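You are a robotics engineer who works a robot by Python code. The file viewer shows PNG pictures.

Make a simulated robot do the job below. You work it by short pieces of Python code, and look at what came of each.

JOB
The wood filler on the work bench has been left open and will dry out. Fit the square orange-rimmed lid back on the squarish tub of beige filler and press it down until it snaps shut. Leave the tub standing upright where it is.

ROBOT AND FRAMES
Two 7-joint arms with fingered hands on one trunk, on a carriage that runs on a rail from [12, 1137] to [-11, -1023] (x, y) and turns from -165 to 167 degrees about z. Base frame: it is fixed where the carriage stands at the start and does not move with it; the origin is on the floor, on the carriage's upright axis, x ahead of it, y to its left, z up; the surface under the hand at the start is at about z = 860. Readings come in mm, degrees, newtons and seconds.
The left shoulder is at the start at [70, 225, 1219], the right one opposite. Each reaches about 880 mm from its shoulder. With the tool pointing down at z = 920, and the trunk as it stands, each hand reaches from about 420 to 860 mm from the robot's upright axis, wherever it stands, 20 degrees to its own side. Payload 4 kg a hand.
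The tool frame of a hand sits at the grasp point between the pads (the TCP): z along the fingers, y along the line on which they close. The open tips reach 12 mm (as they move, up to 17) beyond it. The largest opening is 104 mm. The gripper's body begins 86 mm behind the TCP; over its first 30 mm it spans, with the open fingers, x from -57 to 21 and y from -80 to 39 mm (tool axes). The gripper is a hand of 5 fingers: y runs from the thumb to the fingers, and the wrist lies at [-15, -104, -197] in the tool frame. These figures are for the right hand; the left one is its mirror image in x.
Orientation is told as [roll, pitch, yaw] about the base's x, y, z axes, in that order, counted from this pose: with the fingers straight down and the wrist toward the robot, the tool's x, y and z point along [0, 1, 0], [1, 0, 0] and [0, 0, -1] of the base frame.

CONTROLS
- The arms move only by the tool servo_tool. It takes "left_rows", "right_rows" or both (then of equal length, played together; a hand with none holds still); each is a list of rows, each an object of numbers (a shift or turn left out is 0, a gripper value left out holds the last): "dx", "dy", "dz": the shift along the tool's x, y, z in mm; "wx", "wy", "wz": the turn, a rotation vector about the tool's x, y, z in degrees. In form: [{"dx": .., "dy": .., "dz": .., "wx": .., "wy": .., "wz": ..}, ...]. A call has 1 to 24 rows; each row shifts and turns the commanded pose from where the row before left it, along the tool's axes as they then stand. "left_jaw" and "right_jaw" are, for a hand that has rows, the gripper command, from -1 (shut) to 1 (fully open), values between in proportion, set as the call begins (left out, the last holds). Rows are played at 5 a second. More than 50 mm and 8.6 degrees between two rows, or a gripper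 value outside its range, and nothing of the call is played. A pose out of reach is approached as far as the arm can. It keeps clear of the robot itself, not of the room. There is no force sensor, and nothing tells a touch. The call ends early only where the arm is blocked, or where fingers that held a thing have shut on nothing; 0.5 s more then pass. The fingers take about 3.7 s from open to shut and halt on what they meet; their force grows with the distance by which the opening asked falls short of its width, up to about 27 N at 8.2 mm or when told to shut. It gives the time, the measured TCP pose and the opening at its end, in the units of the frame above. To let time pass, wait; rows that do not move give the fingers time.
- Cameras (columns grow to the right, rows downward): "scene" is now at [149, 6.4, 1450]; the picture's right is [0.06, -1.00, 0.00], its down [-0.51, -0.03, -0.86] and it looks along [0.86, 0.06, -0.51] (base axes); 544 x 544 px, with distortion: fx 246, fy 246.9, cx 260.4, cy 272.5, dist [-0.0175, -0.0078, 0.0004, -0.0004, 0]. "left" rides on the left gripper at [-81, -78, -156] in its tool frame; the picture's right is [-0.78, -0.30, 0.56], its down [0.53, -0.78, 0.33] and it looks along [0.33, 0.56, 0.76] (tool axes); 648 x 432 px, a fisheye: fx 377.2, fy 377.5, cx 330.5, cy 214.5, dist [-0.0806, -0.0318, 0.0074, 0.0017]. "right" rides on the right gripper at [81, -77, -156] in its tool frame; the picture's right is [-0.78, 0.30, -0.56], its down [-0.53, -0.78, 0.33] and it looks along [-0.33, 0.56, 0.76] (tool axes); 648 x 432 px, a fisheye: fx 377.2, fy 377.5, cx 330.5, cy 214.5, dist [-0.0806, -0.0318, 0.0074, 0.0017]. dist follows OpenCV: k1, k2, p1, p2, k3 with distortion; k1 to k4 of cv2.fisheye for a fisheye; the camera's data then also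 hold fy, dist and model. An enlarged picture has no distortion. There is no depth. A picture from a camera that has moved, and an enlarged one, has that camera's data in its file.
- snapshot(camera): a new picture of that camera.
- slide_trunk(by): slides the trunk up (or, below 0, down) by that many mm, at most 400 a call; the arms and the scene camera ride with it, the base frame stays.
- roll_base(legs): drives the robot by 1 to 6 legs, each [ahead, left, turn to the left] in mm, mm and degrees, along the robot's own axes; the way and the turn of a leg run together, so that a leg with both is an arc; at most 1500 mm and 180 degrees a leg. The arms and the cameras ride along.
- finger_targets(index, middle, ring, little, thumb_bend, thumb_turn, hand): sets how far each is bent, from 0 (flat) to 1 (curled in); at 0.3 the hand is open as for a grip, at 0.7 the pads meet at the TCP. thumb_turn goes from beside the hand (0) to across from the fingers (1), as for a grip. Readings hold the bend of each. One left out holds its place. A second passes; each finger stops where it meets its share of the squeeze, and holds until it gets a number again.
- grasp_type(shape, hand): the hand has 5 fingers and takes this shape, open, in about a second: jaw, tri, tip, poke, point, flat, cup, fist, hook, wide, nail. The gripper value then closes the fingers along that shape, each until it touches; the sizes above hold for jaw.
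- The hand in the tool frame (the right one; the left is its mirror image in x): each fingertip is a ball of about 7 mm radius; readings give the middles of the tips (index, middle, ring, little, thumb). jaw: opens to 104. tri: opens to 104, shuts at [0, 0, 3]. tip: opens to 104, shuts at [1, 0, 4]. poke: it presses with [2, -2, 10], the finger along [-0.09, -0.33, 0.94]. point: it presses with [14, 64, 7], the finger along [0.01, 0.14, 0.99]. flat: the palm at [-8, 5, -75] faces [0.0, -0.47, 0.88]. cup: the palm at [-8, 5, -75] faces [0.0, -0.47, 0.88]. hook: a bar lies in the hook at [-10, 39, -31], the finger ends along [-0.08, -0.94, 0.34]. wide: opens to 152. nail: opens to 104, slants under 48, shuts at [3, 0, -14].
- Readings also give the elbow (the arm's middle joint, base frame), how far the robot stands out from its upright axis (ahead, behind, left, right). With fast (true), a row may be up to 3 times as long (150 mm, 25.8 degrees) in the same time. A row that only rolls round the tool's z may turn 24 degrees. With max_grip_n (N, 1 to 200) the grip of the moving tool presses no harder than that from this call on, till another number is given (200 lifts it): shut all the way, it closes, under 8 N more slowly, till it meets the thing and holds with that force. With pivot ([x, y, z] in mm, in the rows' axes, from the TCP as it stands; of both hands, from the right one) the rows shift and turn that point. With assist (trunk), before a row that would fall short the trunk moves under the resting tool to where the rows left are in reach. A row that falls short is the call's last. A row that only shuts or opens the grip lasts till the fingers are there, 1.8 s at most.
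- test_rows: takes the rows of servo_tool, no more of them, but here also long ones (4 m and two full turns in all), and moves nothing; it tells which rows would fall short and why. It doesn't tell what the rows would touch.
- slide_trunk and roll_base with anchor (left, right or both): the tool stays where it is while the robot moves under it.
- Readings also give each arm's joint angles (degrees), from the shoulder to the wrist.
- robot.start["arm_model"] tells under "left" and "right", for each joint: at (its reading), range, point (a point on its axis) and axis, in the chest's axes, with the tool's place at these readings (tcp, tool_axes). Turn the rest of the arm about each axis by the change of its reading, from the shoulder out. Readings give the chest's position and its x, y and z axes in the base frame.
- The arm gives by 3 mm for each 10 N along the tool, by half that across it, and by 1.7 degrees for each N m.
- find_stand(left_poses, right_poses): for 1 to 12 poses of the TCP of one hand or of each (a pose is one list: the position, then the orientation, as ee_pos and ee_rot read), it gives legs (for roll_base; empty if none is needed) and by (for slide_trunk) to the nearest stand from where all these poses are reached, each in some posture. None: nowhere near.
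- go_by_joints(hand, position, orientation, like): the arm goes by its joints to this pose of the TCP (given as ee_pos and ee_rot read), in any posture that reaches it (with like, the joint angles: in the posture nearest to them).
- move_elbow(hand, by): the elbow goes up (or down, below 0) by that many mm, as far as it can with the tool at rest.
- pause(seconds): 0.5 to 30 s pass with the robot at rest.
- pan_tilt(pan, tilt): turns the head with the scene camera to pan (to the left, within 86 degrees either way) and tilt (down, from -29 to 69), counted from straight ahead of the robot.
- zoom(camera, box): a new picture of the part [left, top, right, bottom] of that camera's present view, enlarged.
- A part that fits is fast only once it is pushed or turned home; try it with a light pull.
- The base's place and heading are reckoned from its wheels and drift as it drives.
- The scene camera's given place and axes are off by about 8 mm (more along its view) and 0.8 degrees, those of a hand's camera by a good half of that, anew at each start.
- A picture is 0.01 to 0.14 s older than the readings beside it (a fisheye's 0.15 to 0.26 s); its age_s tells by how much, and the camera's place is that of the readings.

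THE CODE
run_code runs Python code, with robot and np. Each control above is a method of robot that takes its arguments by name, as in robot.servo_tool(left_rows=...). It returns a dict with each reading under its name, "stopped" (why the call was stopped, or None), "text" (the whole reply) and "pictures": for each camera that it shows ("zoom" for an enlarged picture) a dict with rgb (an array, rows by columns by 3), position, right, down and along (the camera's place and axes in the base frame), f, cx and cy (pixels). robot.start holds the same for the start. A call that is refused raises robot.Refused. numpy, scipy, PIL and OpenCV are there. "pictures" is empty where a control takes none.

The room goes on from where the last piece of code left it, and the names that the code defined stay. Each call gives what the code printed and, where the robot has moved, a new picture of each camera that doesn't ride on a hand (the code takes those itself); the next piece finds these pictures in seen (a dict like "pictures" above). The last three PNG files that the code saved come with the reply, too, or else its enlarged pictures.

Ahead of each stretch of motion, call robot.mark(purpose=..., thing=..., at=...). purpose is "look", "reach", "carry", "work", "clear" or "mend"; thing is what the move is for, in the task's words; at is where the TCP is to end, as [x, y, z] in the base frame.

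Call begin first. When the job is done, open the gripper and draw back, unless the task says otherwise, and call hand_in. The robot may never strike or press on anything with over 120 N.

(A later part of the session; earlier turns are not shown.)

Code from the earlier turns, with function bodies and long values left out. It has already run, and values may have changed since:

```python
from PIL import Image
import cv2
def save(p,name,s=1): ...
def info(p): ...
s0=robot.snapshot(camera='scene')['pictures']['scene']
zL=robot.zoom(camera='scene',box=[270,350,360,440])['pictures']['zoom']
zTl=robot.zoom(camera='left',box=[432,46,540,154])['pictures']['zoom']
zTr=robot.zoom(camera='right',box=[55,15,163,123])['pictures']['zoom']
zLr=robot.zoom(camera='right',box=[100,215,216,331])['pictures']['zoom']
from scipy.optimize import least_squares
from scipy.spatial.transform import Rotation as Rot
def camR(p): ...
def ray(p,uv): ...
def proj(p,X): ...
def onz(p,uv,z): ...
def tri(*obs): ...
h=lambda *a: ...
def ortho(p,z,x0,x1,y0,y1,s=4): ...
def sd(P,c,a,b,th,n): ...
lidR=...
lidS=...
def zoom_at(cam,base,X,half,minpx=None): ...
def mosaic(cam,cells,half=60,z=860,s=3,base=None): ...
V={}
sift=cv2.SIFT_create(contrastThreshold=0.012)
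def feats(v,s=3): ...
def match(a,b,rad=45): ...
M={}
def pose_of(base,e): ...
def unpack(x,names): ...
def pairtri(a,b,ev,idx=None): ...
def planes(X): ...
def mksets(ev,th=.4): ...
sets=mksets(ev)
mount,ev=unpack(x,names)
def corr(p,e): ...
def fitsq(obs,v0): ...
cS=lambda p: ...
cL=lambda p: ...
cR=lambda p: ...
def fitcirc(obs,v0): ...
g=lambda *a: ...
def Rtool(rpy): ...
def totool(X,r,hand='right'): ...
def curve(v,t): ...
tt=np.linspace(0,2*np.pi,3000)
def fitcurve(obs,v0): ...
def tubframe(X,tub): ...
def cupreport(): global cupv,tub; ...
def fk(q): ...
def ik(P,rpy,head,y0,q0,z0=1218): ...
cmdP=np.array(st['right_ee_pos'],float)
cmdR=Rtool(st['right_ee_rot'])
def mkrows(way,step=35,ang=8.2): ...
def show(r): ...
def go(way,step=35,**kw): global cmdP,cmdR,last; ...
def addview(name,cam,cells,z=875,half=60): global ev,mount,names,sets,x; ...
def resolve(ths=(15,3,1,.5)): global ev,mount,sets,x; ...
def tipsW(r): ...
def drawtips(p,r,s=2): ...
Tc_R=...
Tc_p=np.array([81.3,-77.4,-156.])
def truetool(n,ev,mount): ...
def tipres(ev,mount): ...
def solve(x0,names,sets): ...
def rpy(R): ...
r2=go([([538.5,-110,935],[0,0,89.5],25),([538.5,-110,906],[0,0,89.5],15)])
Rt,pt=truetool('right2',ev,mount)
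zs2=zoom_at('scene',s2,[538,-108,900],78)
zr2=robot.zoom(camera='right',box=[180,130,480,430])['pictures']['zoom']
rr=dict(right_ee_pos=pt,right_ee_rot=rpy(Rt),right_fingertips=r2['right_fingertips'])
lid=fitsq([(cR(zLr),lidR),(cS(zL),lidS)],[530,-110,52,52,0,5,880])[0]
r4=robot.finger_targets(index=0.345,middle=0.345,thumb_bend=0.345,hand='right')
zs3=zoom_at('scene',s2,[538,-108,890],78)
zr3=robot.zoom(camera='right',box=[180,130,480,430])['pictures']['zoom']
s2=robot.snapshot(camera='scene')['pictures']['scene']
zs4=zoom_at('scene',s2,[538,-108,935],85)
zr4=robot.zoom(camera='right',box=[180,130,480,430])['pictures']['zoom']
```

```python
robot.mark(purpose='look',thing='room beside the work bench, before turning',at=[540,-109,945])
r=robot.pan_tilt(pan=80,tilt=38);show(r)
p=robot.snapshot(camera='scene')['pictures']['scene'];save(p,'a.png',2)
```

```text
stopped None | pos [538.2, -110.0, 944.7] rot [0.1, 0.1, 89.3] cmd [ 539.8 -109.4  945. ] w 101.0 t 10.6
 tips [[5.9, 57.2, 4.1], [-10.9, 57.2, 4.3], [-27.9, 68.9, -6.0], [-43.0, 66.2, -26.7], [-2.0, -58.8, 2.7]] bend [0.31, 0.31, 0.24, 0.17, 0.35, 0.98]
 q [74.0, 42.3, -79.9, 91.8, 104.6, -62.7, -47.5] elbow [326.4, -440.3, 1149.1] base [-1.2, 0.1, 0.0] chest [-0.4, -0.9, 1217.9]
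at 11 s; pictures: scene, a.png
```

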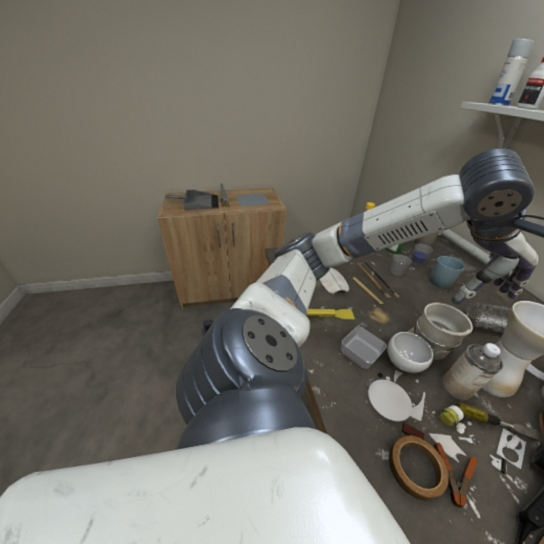

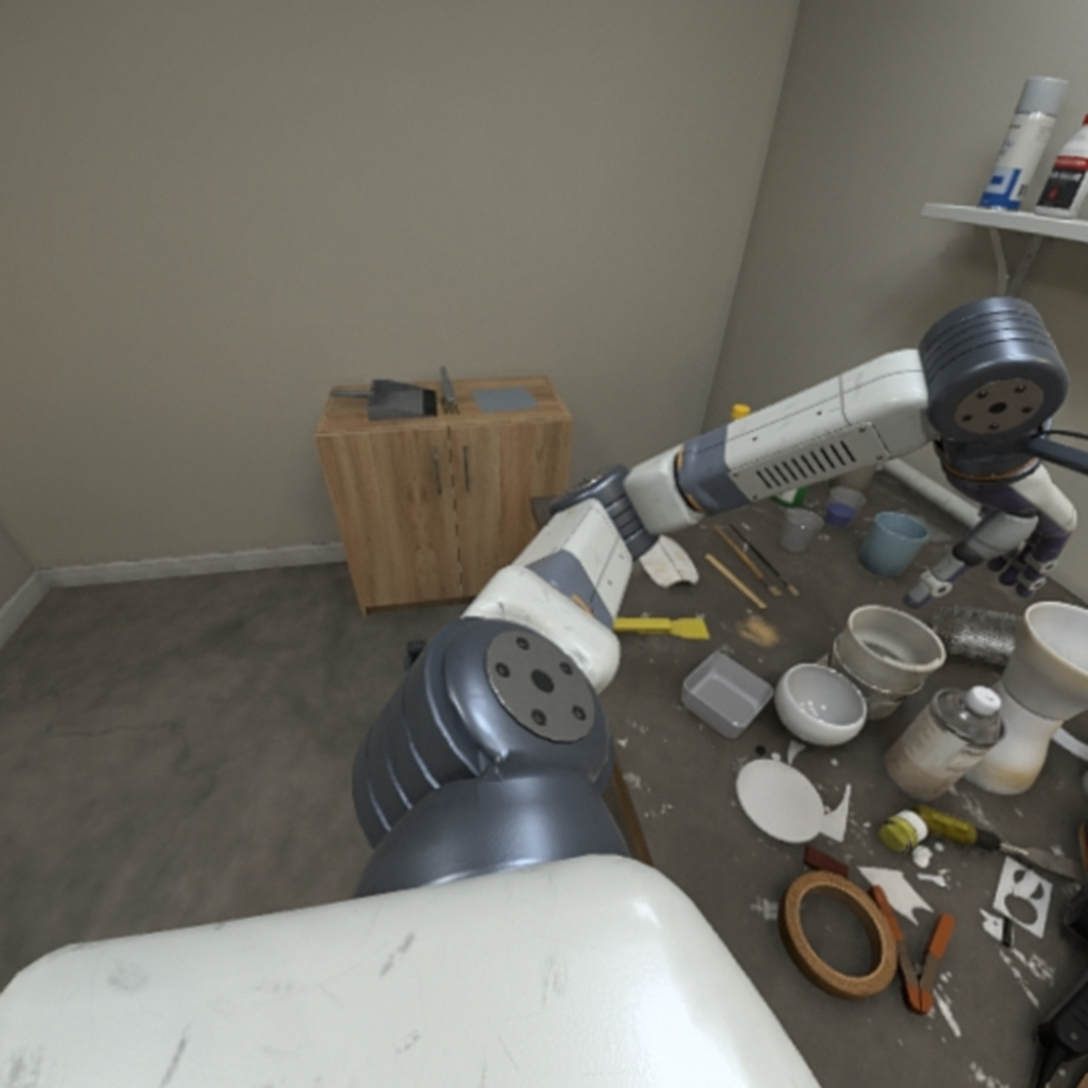

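```python
robot.mark(purpose='carry',thing='square orange-rimmed lid',at=[750,150,922])
way=[([610,-25,1000],[0,0,102],25)]
print(robot.test_rows(right_rows=mkrows(way)[0])['text'])
r6=go(way)
r7=robot.roll_base(legs=[[0,0,58]],anchor='right');show(r7);print(r7['text'])
r7=robot.pan_tilt(pan=8-r7['robot x, y, heading'][2],tilt=40);show(r7)
p=robot.snapshot(camera='right')['pictures']['right'];save(p,'a.png',1.5)
```

```text
every row is in reach
right fingertips at the last pose, as now bent (base frame): [[591.0, 31.0, 998.0], [608.0, 34.0, 997.0], [622.0, 49.0, 1007.0], [637.0, 49.0, 1027.0], [623.0, -81.0, 998.0]]
stopped None | pos [609.7, -24.1, 1000.9] rot [0.1, 0.1, 101.8] cmd [ 610.  -25. 1000.] w 101.0 t 12.1
 tips [[5.9, 57.2, 4.1], [-10.9, 57.2, 4.3], [-27.9, 68.9, -6.0], [-43.0, 66.2, -26.7], [-2.0, -58.8, 2.7]] bend [0.31, 0.31, 0.24, 0.17, 0.35, 0.98]
 q [81.0, 19.5, -76.3, 62.9, 109.8, -77.3, -62.2] elbow [395.4, -320.5, 1171.1] base [-1.2, 0.2, 0.0] chest [-0.2, -0.2, 1217.9]
stopped None | pos [608.7, -27.0, 1001.5] rot [0.0, -0.3, 102.0] cmd [ 610.  -25. 1000.] w 101.0 t 20.6
 tips [[5.9, 57.2, 4.1], [-10.9, 57.2, 4.3], [-27.9, 68.9, -6.0], [-43.0, 66.2, -26.7], [-2.0, -58.8, 2.7]] bend [0.31, 0.31, 0.24, 0.17, 0.35, 0.98]
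 q [70.1, 118.3, -83.7, 107.2, 131.5, -58.7, -69.7] elbow [414.4, -337.4, 1269.2] base [0.7, -2.1, 57.7] chest [-0.2, 1.2, 1219.6]
clock: 20.6
left_ee_pos: [-6.9, 624.1, 1145.3]
left_ee_rot: [0.0, 0.0, 57.8]
left_grip_width: 103.5
left_shape: jaw
left_bend: [0.3, 0.3, 0.3, 0.3, 0.3, 0.97]
left_fingertips: [[-6.2, 58.4, 3.2], [11.0, 58.7, 3.6], [28.0, 59.4, 0.4], [42.5, 56.7, -18.6], [-0.1, -59.2, 1.5]]
left_joint angles: [57.4, 59.3, -24.2, 114.0, 63.3, -100.6, 33.4]
left_elbow: [-309.9, 470.3, 1137.6]
right_ee_pos: [608.7, -27.0, 1001.5]
right_ee_rot: [0.0, -0.3, 102.0]
right_grip_width: 101.0
right_shape: fingers
right_bend: [0.31, 0.31, 0.24, 0.17, 0.35, 0.98]
right_fingertips: [[5.9, 57.2, 4.1], [-10.9, 57.2, 4.3], [-27.9, 68.9, -6.0], [-43.0, 66.2, -26.7], [-2.0, -58.8, 2.7]]
right_joint angles: [70.1, 118.3, -83.7, 107.2, 131.5, -58.7, -69.7]
right_elbow: [414.4, -337.4, 1269.2]
trunk travel left (down, up): [-715.0, 225.0]
robot x, y, heading: [0.7, -2.1, 57.7]
stands out: [1221.0, 1124.0, 819.0, 760.0]
chest position: [-0.2, 1.2, 1219.6]
chest axes: [[0.5336, 0.8457, 0.0], [-0.8457, 0.5336, 0.0], [0.0, 0.0, 1.0]]
head pan, tilt: [79.9, 38.0]
stopped None | pos [608.7, -26.9, 1001.5] rot [0.0, -0.3, 102.0] cmd [ 610.  -25. 1000.] w 101.0 t 23.1
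 tips [[5.9, 57.2, 4.1], [-10.9, 57.2, 4.3], [-27.9, 68.9, -6.0], [-43.0, 66.2, -26.7], [-2.0, -58.8, 2.7]] bend [0.31, 0.31, 0.24, 0.17, 0.35, 0.98]
 q [70.1, 118.3, -83.7, 107.2, 131.5, -58.7, -69.7] elbow [414.4, -337.4, 1269.2] base [0.7, -2.1, 57.7] chest [-0.2, 1.2, 1219.6]
at 23 s; pictures: scene, a.png
```

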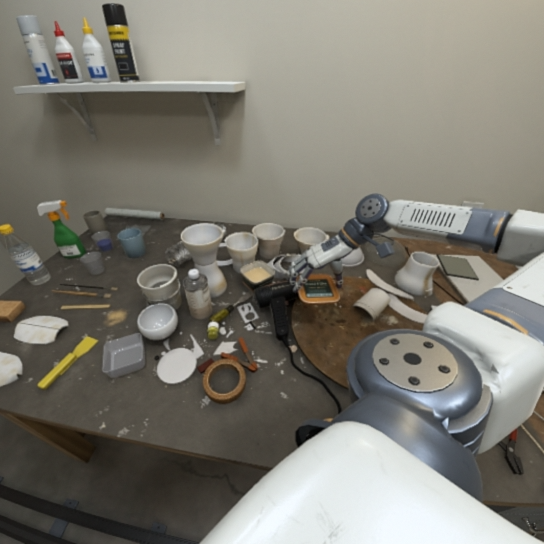

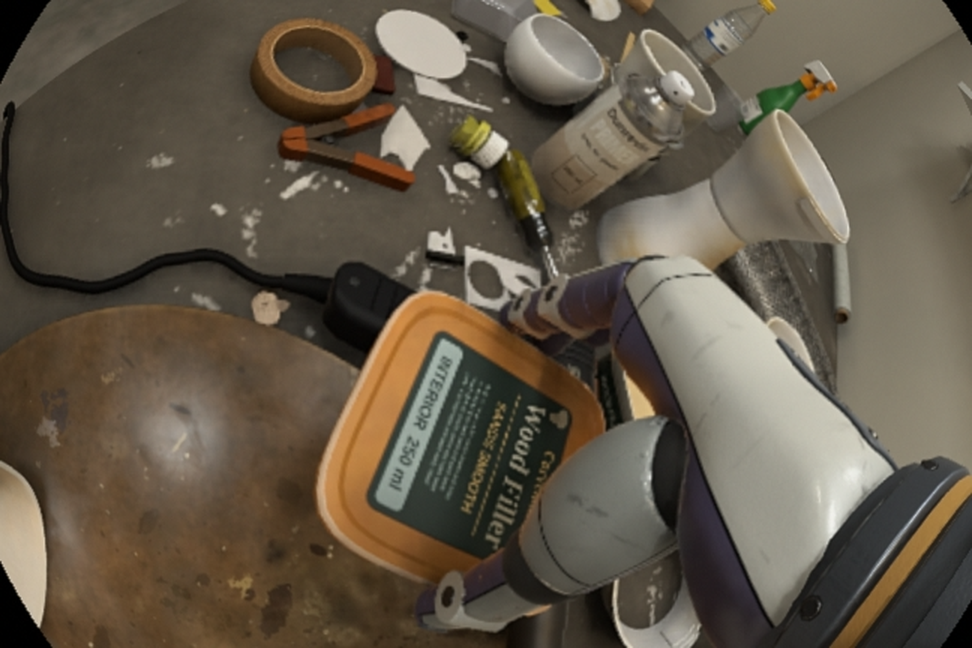

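```python
# 3D map from the adjusted views
for n in V: V[n]['X']=np.full((len(V[n]['P']),3),np.nan)
for k in sets:
    gap,X,nn=pairtri(*k,ev);ok=sets[k][0]&(nn>.3)
    for s_,n in enumerate(k): V[n]['X'][M[k][ok,s_]]=X[ok]
lid=fitsq([(cR(zLr),lidR),(cS(zL),lidS)],[530,-110,52,52,0,5,880])[0];cupreport()
for n in V:
    X=V[n]['X'];V[n]['X'][(abs(X[:,0]-lid[0])<58)&(abs(X[:,1]-lid[1])<58)]=np.nan
def pnp(X,rays,R,o):
    v=np.zeros(6);ok=np.ones(len(X),bool)
    def e(v): return np.cross(X-o-v[3:],rays@(R@Rot.from_rotvec(v[:3]).as_matrix()).T)
    for th in (3,1,.6):
        v=least_squares(lambda v:e(v)[ok].ravel(),v,loss='soft_l1',f_scale=th/3,x_scale=[.002]*3+[1]*3).x;ok=np.linalg.norm(e(v),axis=1)<th
    print('  pnp',ok.sum(),'/',len(X),np.linalg.norm(e(v)[ok],axis=1).mean().round(2))
    return R@Rot.from_rotvec(v[:3]).as_matrix(),o+v[3:]
def localize(cam,cells,half=60):
    v=mosaic(cam,cells,half=half,z=865);feats(v);Xs=[];Rs=[]
    for n in ('scene0','left0','right0','right1'):
        m=match(V[n],v);m=m[~np.isnan(V[n]['X'][m[:,0],0])] if len(m) else m
        if len(m): Xs.append(V[n]['X'][m[:,0]]);Rs.append(v['rays'][m[:,1]])
    R,o=pnp(np.concatenate(Xs),np.concatenate(Rs),*pose_of(v['base'],mount[cam]))
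    return dict(position=o,right=R[:,0],down=R[:,1],along=R[:,2]),v['base']
# lid template, in a frame with x,y as the base's when the lid lay on the board, z=0 its top
Rl0=Rot.from_euler('z',lid[4],degrees=True).as_matrix();pl0=np.array([lid[0],lid[1],lid[6]])
def lidview(p,R,o,s=6,hw=56):
    a=np.arange(hw,-hw,-1/s);X,Y=np.meshgrid(a,a,indexing='ij')
    uv=proj(p,np.c_[X.ravel(),Y.ravel(),0*X.ravel()]@R.T+o).astype(np.float32).reshape(X.shape+(2,))
    return cv2.remap(np.asarray(p['rgb']).astype(np.uint8),uv[...,0],uv[...,1],cv2.INTER_CUBIC)
def lidfeats(p,R,o,s=6,hw=56):
    gI=cv2.GaussianBlur(cv2.cvtColor(lidview(p,R,o),cv2.COLOR_RGB2GRAY),(0,0),1.2)
    k,d=sift.detectAndCompute(gI,None);P=np.array([(hw-(q.pt[1]-.25)/s,hw-(q.pt[0]-.25)/s,q.size,q.angle) for q in k])
    ok=(abs(P[:,:2]).max(1)<42)&(P[:,2]<40);P=P[ok];d=d[ok]
    return dict(P=P,D=np.sqrt(d/d.sum(1)[:,None]),W=np.c_[P[:,:2],0*P[:,0]]@R.T+o)
LT=lidfeats(cR(zLr),Rl0,pl0)
def lidpose(ps,R,o):
    for it in range(2):
        A=[];C=[];D=[]
        for p in ps:
            f=lidfeats(p,R,o);m=match(LT,f,rad=15);d=f['W'][m[:,1]]-p['position']
            A.append(np.c_[LT['P'][m[:,0],:2],np.zeros(len(m))]);D.append(d/np.linalg.norm(d,axis=1)[:,None]);C.append(np.tile(p['position'],(len(m),1)))
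        ns=[len(a) for a in A];A,C,D=map(np.concatenate,(A,C,D))
        e=lambda v:np.cross(A@(Rot.from_rotvec(v[:3]).as_matrix()@R).T+o+v[3:]-C,D)
        v=least_squares(lambda v:e(v).ravel(),np.zeros(6),loss='soft_l1',f_scale=.1,x_scale=[.02]*3+[1]*3).x
        ok=np.linalg.norm(e(v),axis=1)<.6
        v=least_squares(lambda v:e(v)[ok].ravel(),v,x_scale=[.02]*3+[1]*3).x;er=np.linalg.norm(e(v)[ok],axis=1).mean()
        R,o=Rot.from_rotvec(v[:3]).as_matrix()@R,o+v[3:]
    print('  lid',ns,ok.sum(),er.round(2),o.round(2),Rot.from_matrix(R).as_euler('xyz',degrees=True).round(2));return R,o
SC=[(440,100),(550,100),(550,210),(660,210),(660,100),(440,-10),(550,-10),(680,-120)]
cs,sb=localize('scene',SC);print(cs['position'],pose_of(sb,mount['scene'])[1])
cr,rb=localize('right',[(470,60),(560,120),(640,170),(560,-10),(620,-110),(520,170)])
Rt=camR(cr)@Tc_R.T;pt=cr['position']-Rt@Tc_p;print('true tool',pt.round(1),rpy(Rt).round(2))
zs5=zoom_at('scene',sb,[610,-25,995],70);zr5=robot.zoom(camera='right',box=[180,130,480,430])['pictures']['zoom']
Rl,pl=lidpose([dict(zs5,**cs),dict(zr5,**cr)],Rot.from_euler('z',12,degrees=True).as_matrix(),pt-[0,0,4])
lidpose([dict(zr5,**cr)],Rl,pl)
print('lid in tool',(pl-pt)@Rt);save(zr5,'a.png',1.5);save(zs5,'b.png',1.5)
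```

```text
tub [751.44 150.94  48.13  47.9   45.32   4.66 915.32]
[837.5 219.8 971.8  55.2  -0.5  -1.7   0.6  -0.2   2.1   1.1  -0.1   0.3] 0.25702738213079374
[[ 35.   82.2  54.4]
 [ 27.7  73.4  54.3]
 [ 19.   66.1  54.2]
 [  9.3  60.6  54.3]
 [ -1.3  56.9  54.4]
 [-12.5  55.3  54.6]
 [-23.8  56.   54.8]
 [-34.9  59.1  55.1]
 [-45.   64.5  55.4]
 [-53.9  72.   55.7]
 [-61.   81.2  56. ]]
  pnp 1001 / 1021 0.15
[ 122.91325812   56.59800475 1435.75592189] [ 122.11395632   56.88822281 1435.39545146]
  pnp 585 / 589 0.13
true tool [ 602.7  -21.7 1006.3] [ -0.07  -0.81 101.94]
  lid [246, 467] 712 0.06 [609.39 -28.26 997.  ] [-0.17 -1.74 11.67]
  lid [473] 473 0.03 [609.35 -28.32 997.08] [-0.21 -1.7  11.68]
lid in tool [-5.21605246 -7.92266862  9.15518293]
at 23 s; pictures: a.png, b.png
```

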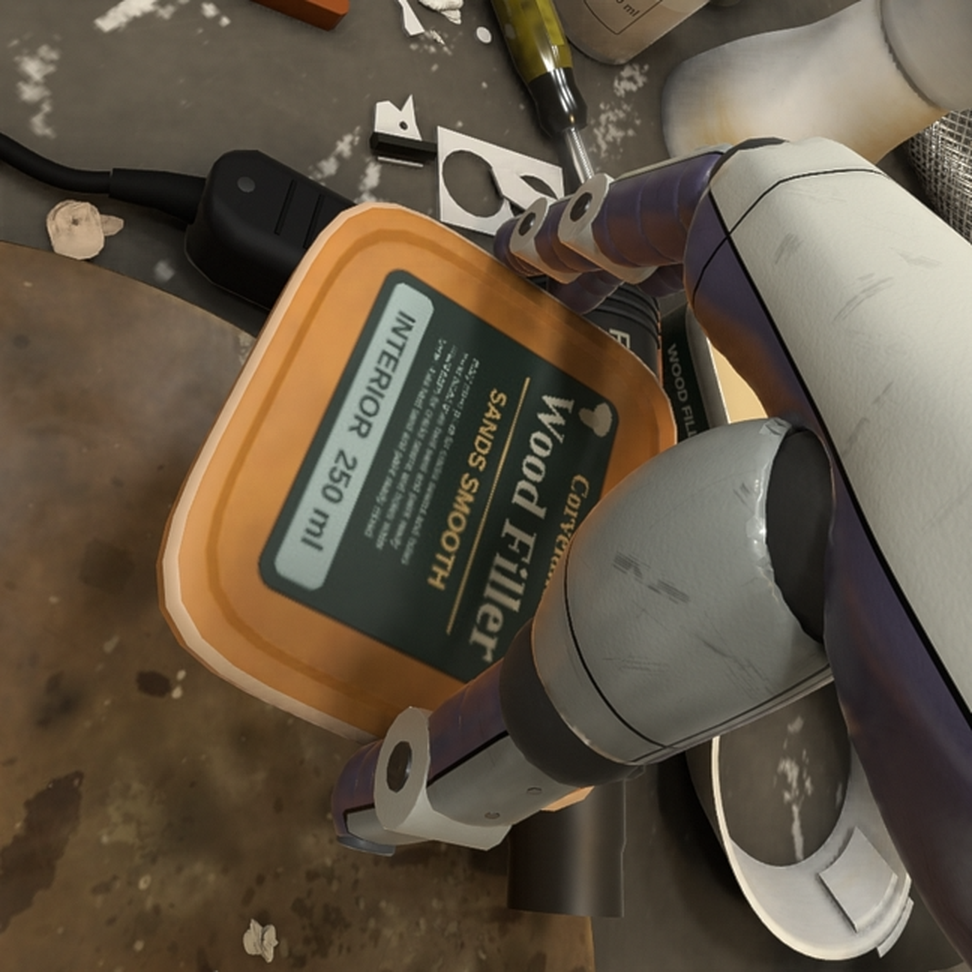

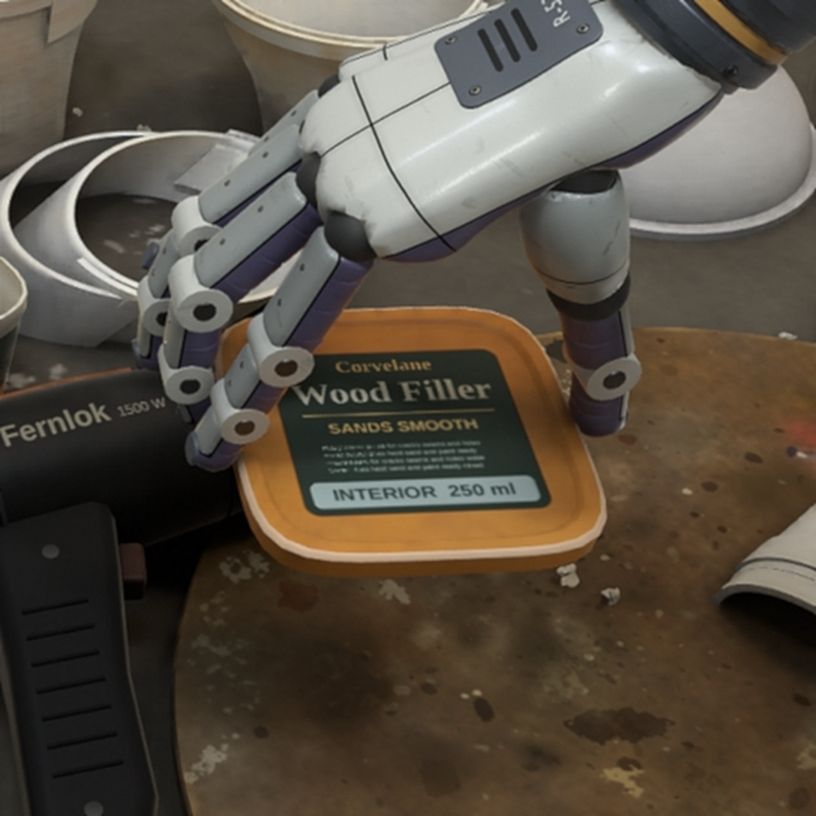

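```python
def tubW(v):
    a=np.radians(tub[4]);return np.array([tub[0],tub[1],tub[6]])+v[0]*np.array([-np.sin(a),np.cos(a),0])+v[1]*np.array([np.cos(a),np.sin(a),0])+[0,0,v[2]]
def lidgoal(v):
    dR=Rot.from_euler('z',tub[4],degrees=True).as_matrix()@Rl.T
    return tubW(v)+dR@(cmdP-pl),dR@cmdR
cmdP=np.array([608.7,-27,1001.5]);cmdR=Rtool([0,-.2,102])
Pm,Rm=lidgoal([0,-45,48]);Ph,Rh=lidgoal([0,-14,32]);print(Ph,rpy(Rh))
way=[(Pm,Rm,25),(Ph,Rh,12)]
t_=robot.test_rows(right_rows=mkrows(way)[0])['text'];print(t_)
assert t_.startswith('every row')
robot.mark(purpose='carry',thing='square orange-rimmed lid',at=[751,151,921])
r8=go(way)
def look():
    global cs,sb,cr,rb,zs,zr
    sb=robot.snapshot(camera='scene')['pictures']['scene'];rb=robot.snapshot(camera='right')['pictures']['right']
    zs=zoom_at('scene',sb,[750,145,930],70);zr=robot.zoom(camera='right',box=[180,130,480,430])['pictures']['zoom']
    save(zs,'a.png',2);save(zr,'b.png',2);save(rb,'c.png',1.5)
look()
```

```text
[740.43068524 141.74331688 951.83687005] [  1.73450533  -0.37586433 135.64089299]
every row is in reach
right fingertips at the last pose, as now bent (base frame): [[696.0, 177.0, 949.0], [707.0, 189.0, 948.0], [711.0, 210.0, 957.0], [724.0, 219.0, 977.0], [784.0, 102.0, 949.0]]
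stopped None | pos [741.2, 142.2, 951.7] rot [1.8, -0.2, 135.5] cmd [740.4 141.7 951.8] w 101.0 t 25.9
 tips [[5.9, 57.2, 4.1], [-10.9, 57.2, 4.3], [-27.9, 68.9, -6.0], [-43.0, 66.2, -26.7], [-2.0, -58.8, 2.7]] bend [0.31, 0.31, 0.24, 0.17, 0.35, 0.98]
 q [73.0, 65.8, -75.0, 45.9, 122.0, -92.2, -98.6] elbow [563.7, -94.3, 1178.5] base [0.7, -2.1, 57.7] chest [-0.4, 0.9, 1219.6]
at 26 s; pictures: scene, a.png, b.png, c.png
```

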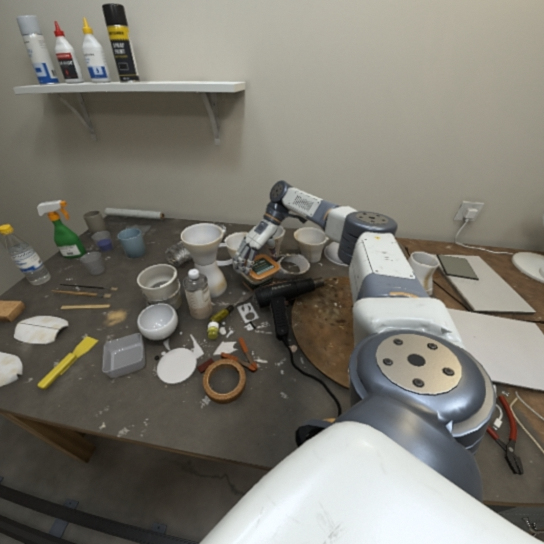

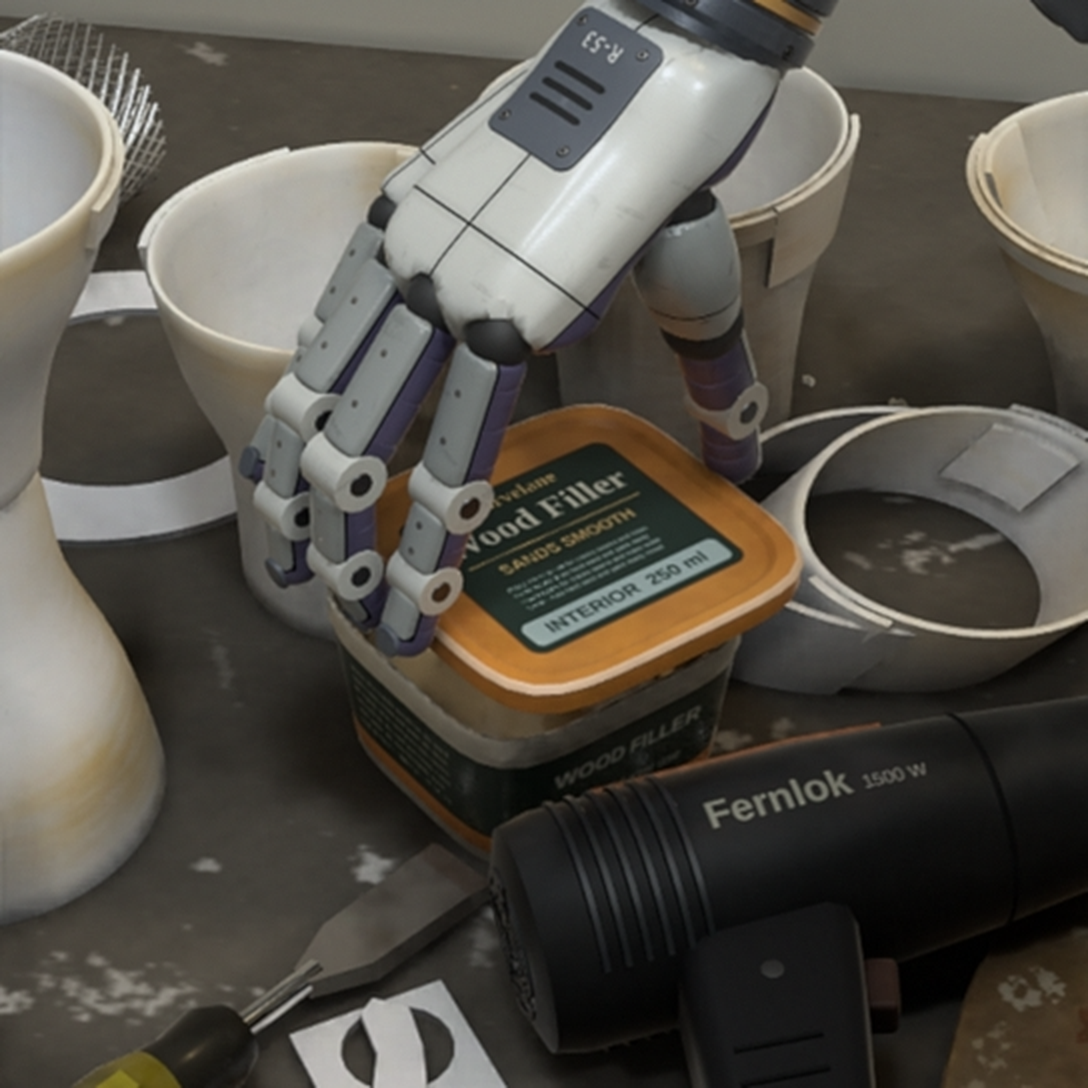

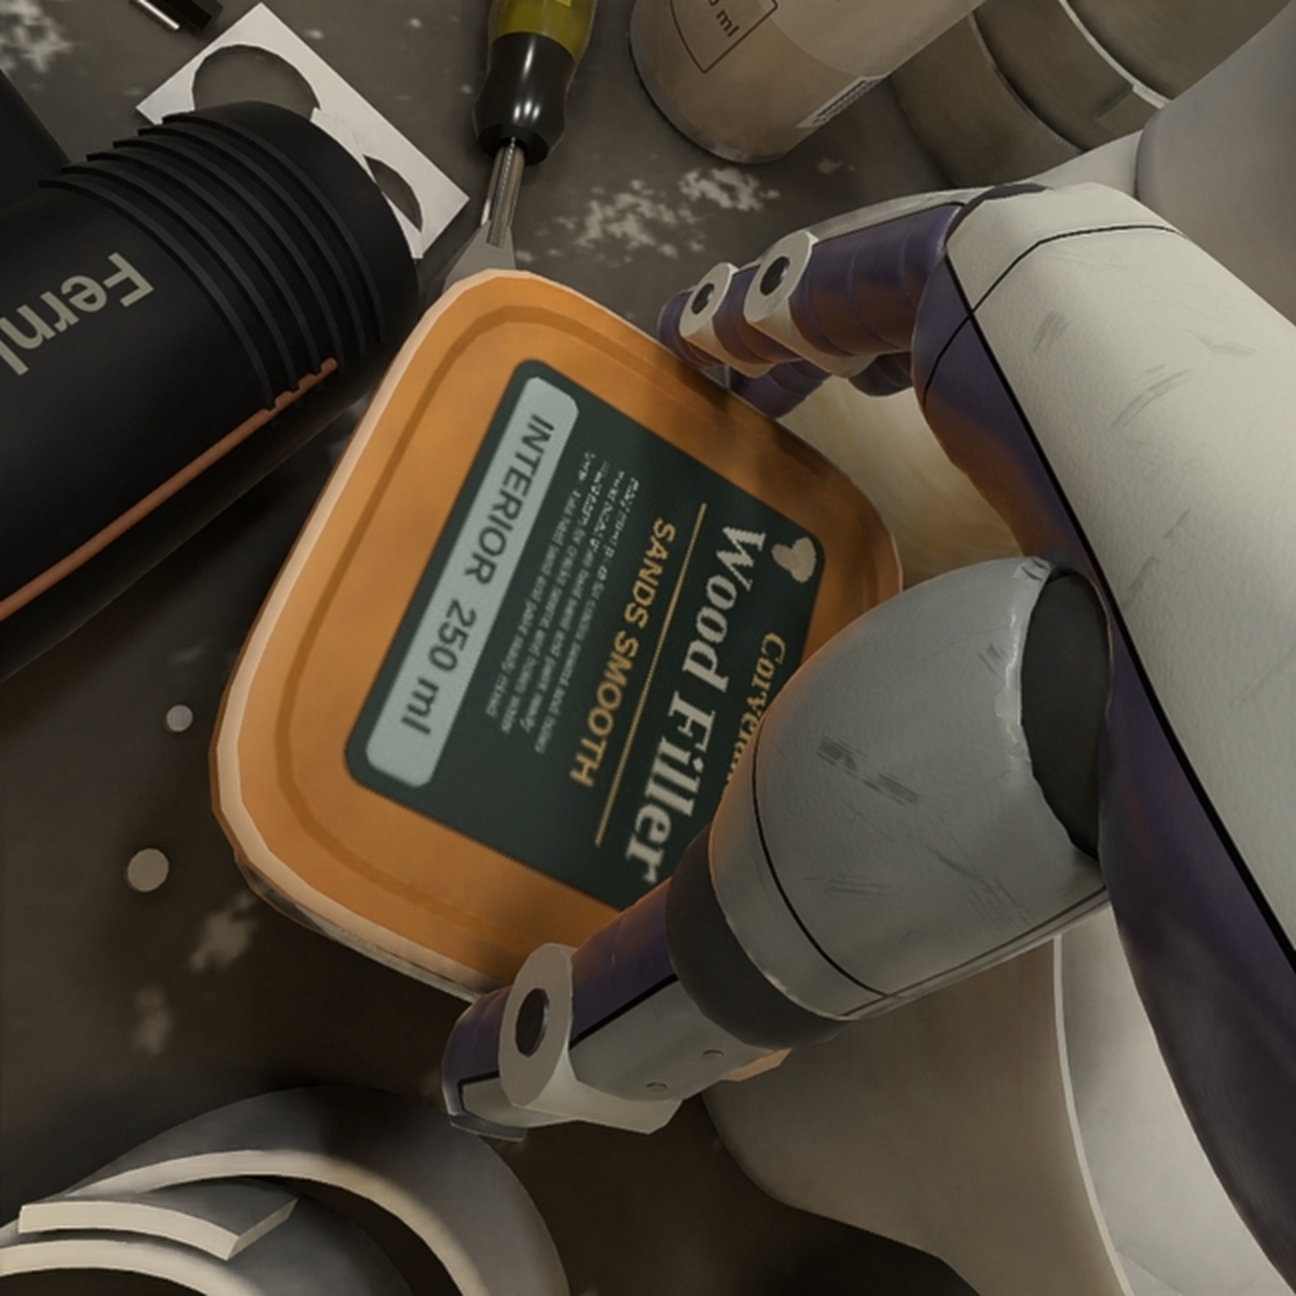

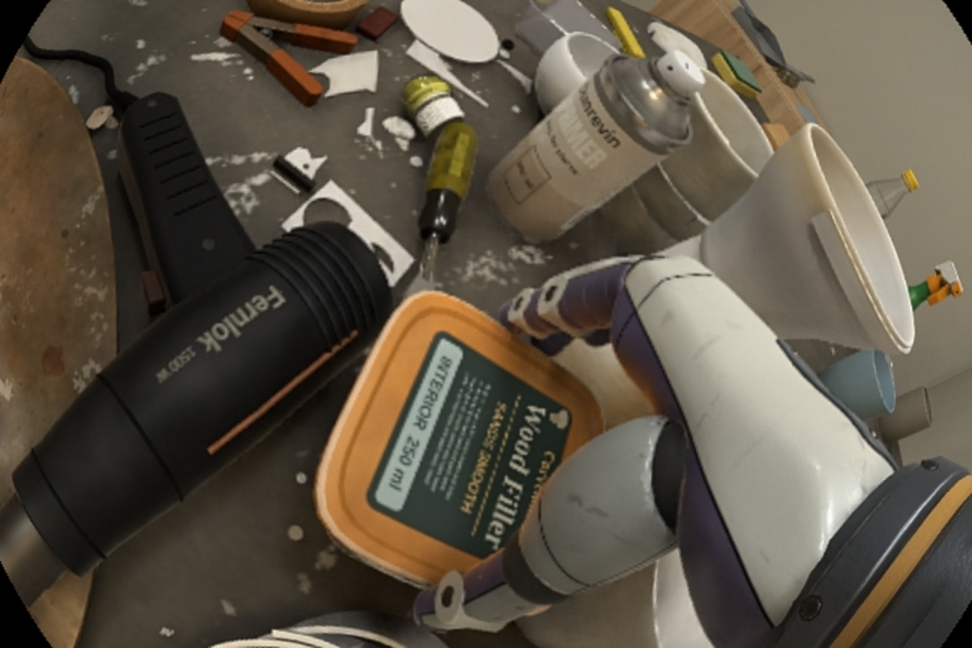

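```python
SC=[(440,100),(550,100),(550,210),(670,200),(660,100),(550,-10),(680,-60),(810,60)]
RC=[(560,120),(650,220),(600,170),(680,-10),(770,60),(490,90)]
def measure(guess):
    global cs,sb,cr,rb,Rl,pl
    cs,sb=localize('scene',SC);cr,rb=localize('right',RC,half=55)
    look();Rl,pl=lidpose([dict(zs,**cs),dict(zr,**cr)],Rot.from_euler('z',tub[4],degrees=True).as_matrix(),tubW(guess))
    print('lid top in tub frame',tubframe(pl,tub).round(2),'tub yaw',tub[4])
def outline(a,b,n,t=tt[::30]): return np.c_[a*np.sign(np.cos(t))*abs(np.cos(t))**(2/n),b*np.sign(np.sin(t))*abs(np.sin(t))**(2/n),0*t]
def outl(a,b,n):
    t=tt[::30];r=(abs(np.cos(t)/a)**n+abs(np.sin(t)/b)**n)**(-1/n);return np.c_[r*np.cos(t),r*np.sin(t),0*t]
def overlay(p,sets_,s=2):
    im=cv2.resize(np.asarray(p['rgb']).astype(np.uint8),None,fx=s,fy=s,interpolation=cv2.INTER_CUBIC)
    for X,c in sets_:
        for u in proj(p,X): cv2.circle(im,tuple(int(round(k)) for k in (u+.5)*s-.5),2,c,-1)
    return im
measure([0,-14,32])
Rtub=Rot.from_euler('z',tub[4],degrees=True).as_matrix();rimW=outl(tub[2],tub[3],tub[5])@Rtub.T+tubW([0,0,0])
lo_=outl(lid[2],lid[3],lid[5])
Image.fromarray(overlay(dict(zs,**cs),[(rimW,(0,255,0)),(lo_@Rl.T+pl,(0,0,255)),((lo_-[0,0,7.7])@Rl.T+pl,(255,0,0))])).save('a.png')
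Image.fromarray(overlay(dict(zr,**cr),[(rimW,(0,255,0)),(lo_@Rl.T+pl,(0,0,255))])).save('b.png')
Image.fromarray(np.hstack([overlay(cL(zTl),[(rimW,(0,255,0))])[330:1030,130:980],overlay(cR(zTr),[(rimW,(0,255,0))])[450:1150,540:1120]])).save('c.png')
```

```text
pnp 1187 / 1211 0.16
  pnp 698 / 713 0.13
  lid [127, 453] 577 0.08 [739.54 139.61 948.37] [-0.38  0.18 45.02]
lid top in tub frame [[  0.5  -16.43  33.05]] tub yaw 45.32
at 26 s; pictures: a.png, b.png, c.png
```

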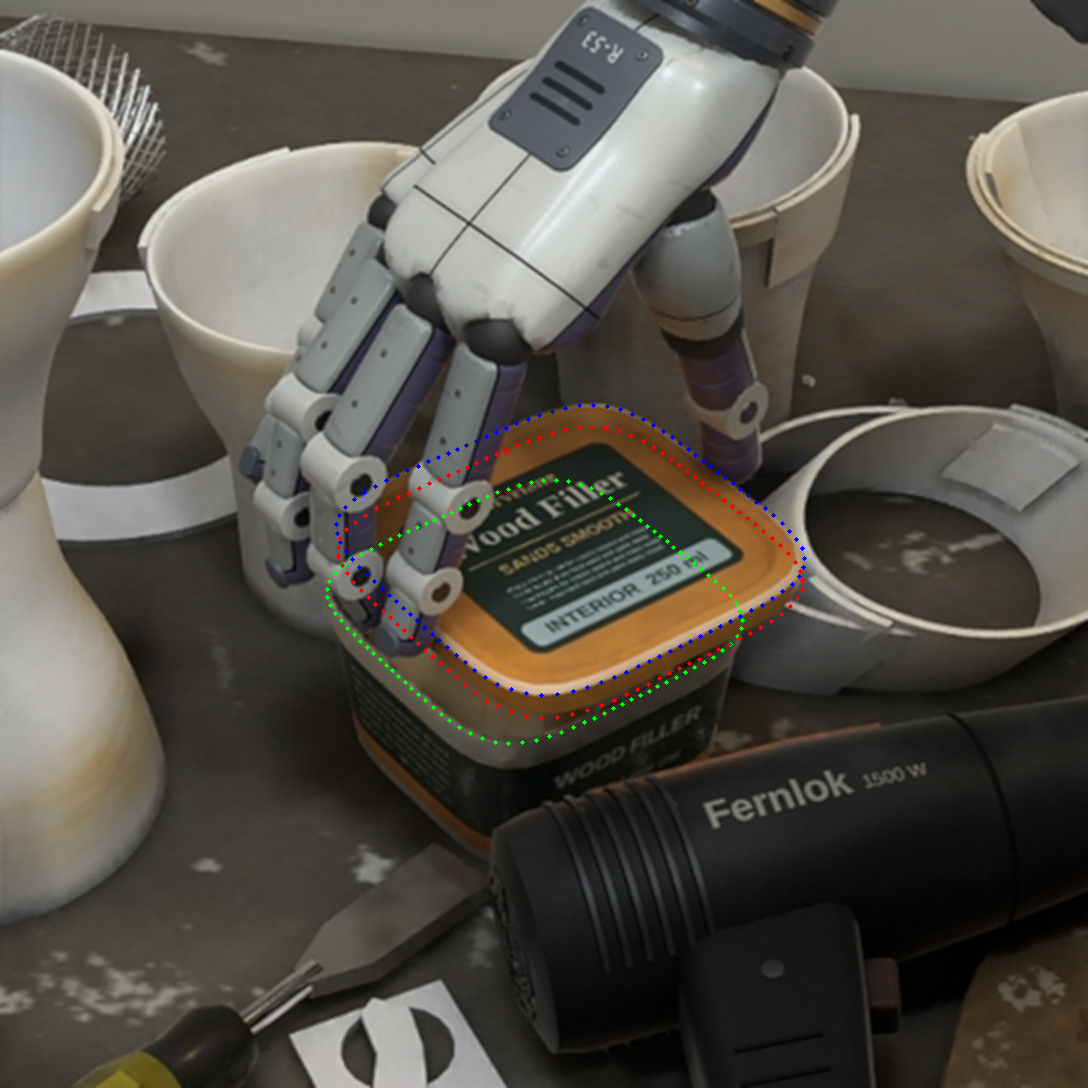

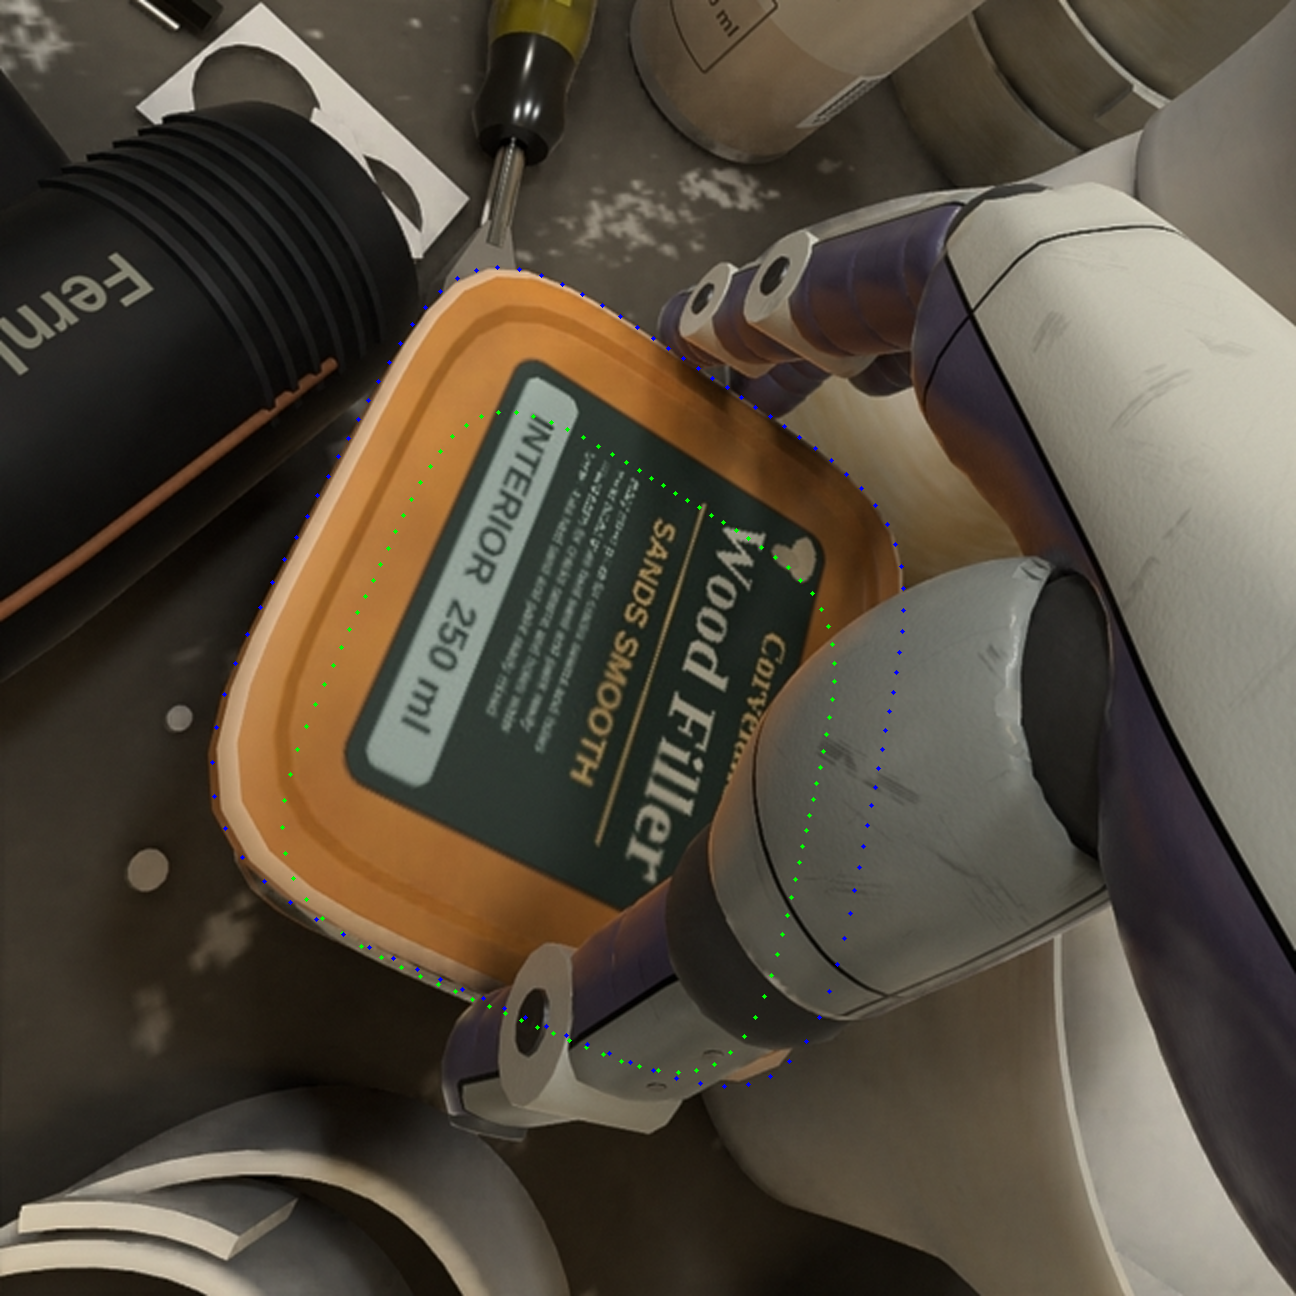

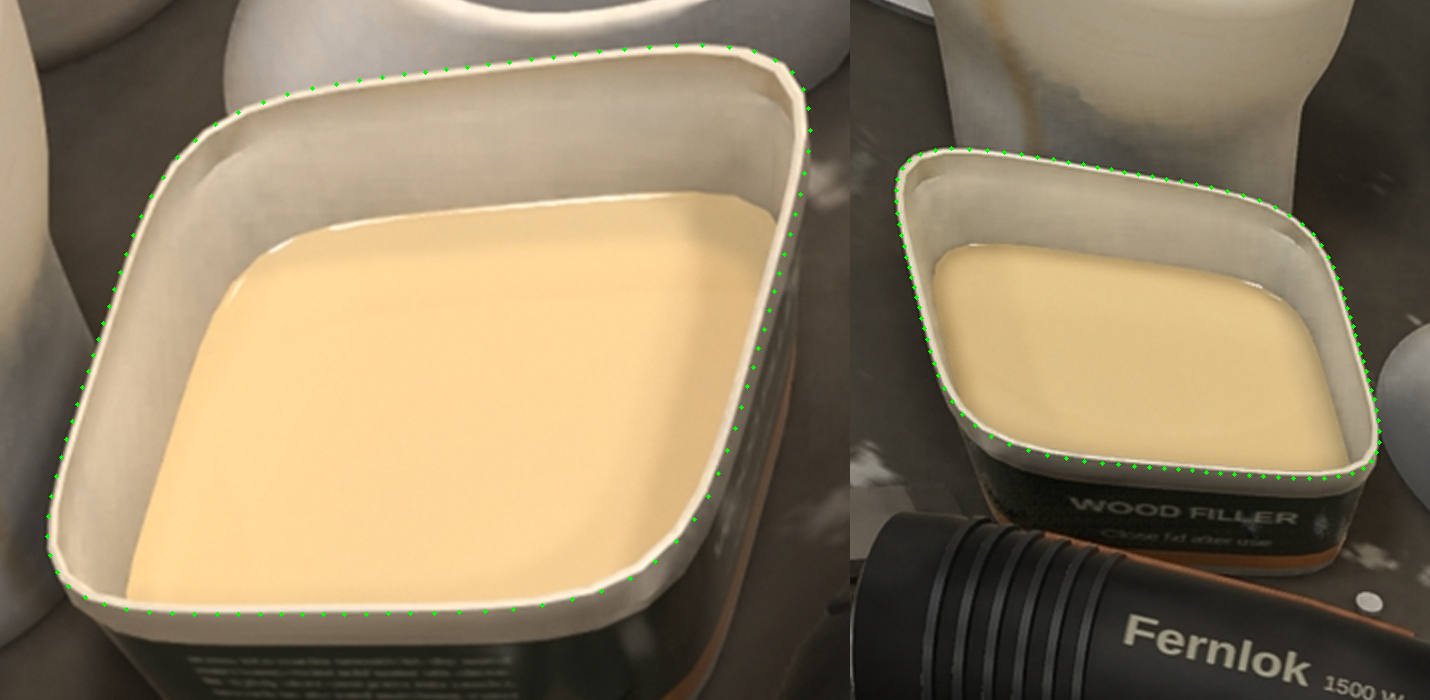

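```python
P1,R1=lidgoal([0,-2,18]);P2,R2=lidgoal([0,0,11.5])
r9=go([(P1,R1,8),(P2,R2,4)])
measure([0,0,11.5])
im=lidview(cR(zLr),Rl0,pl0).astype(float);dark=(im[...,0]<130)
a=np.arange(56,-56,-1/6)
for nm,prof in (('x',dark[:,230:440].mean(1)),('y',dark[230:440].mean(0))):
    i=np.where((prof>.6)&(abs(a)<42))[0];print('label',nm,a[i[0]].round(2),a[i[-1]].round(2))
```

```text
stopped None | pos [752.8, 153.3, 929.8] rot [1.4, -0.5, 135.8] cmd [752.3 153.1 930.3] w 101.0 t 27.2
 tips [[5.9, 57.2, 4.1], [-10.9, 57.2, 4.3], [-27.9, 68.9, -6.0], [-43.0, 66.2, -26.7], [-2.0, -58.8, 2.7]] bend [0.31, 0.31, 0.24, 0.17, 0.35, 0.98]
 q [72.4, 59.5, -74.7, 34.6, 121.0, -93.7, -104.6] elbow [565.2, -59.2, 1167.0] base [0.7, -2.1, 57.7] chest [-0.2, 1.2, 1219.6]
  pnp 1162 / 1180 0.15
  pnp 707 / 726 0.13
  lid [103, 475] 575 0.06 [751.68 150.78 926.96] [ 0.38 -0.45 45.53]
lid top in tub frame [[-0.28  0.06 11.64]] tub yaw 45.32
label x 32.17 -34.0
label y 35.5 -35.17
at 27 s; pictures: scene, a.png, b.png, c.png
```

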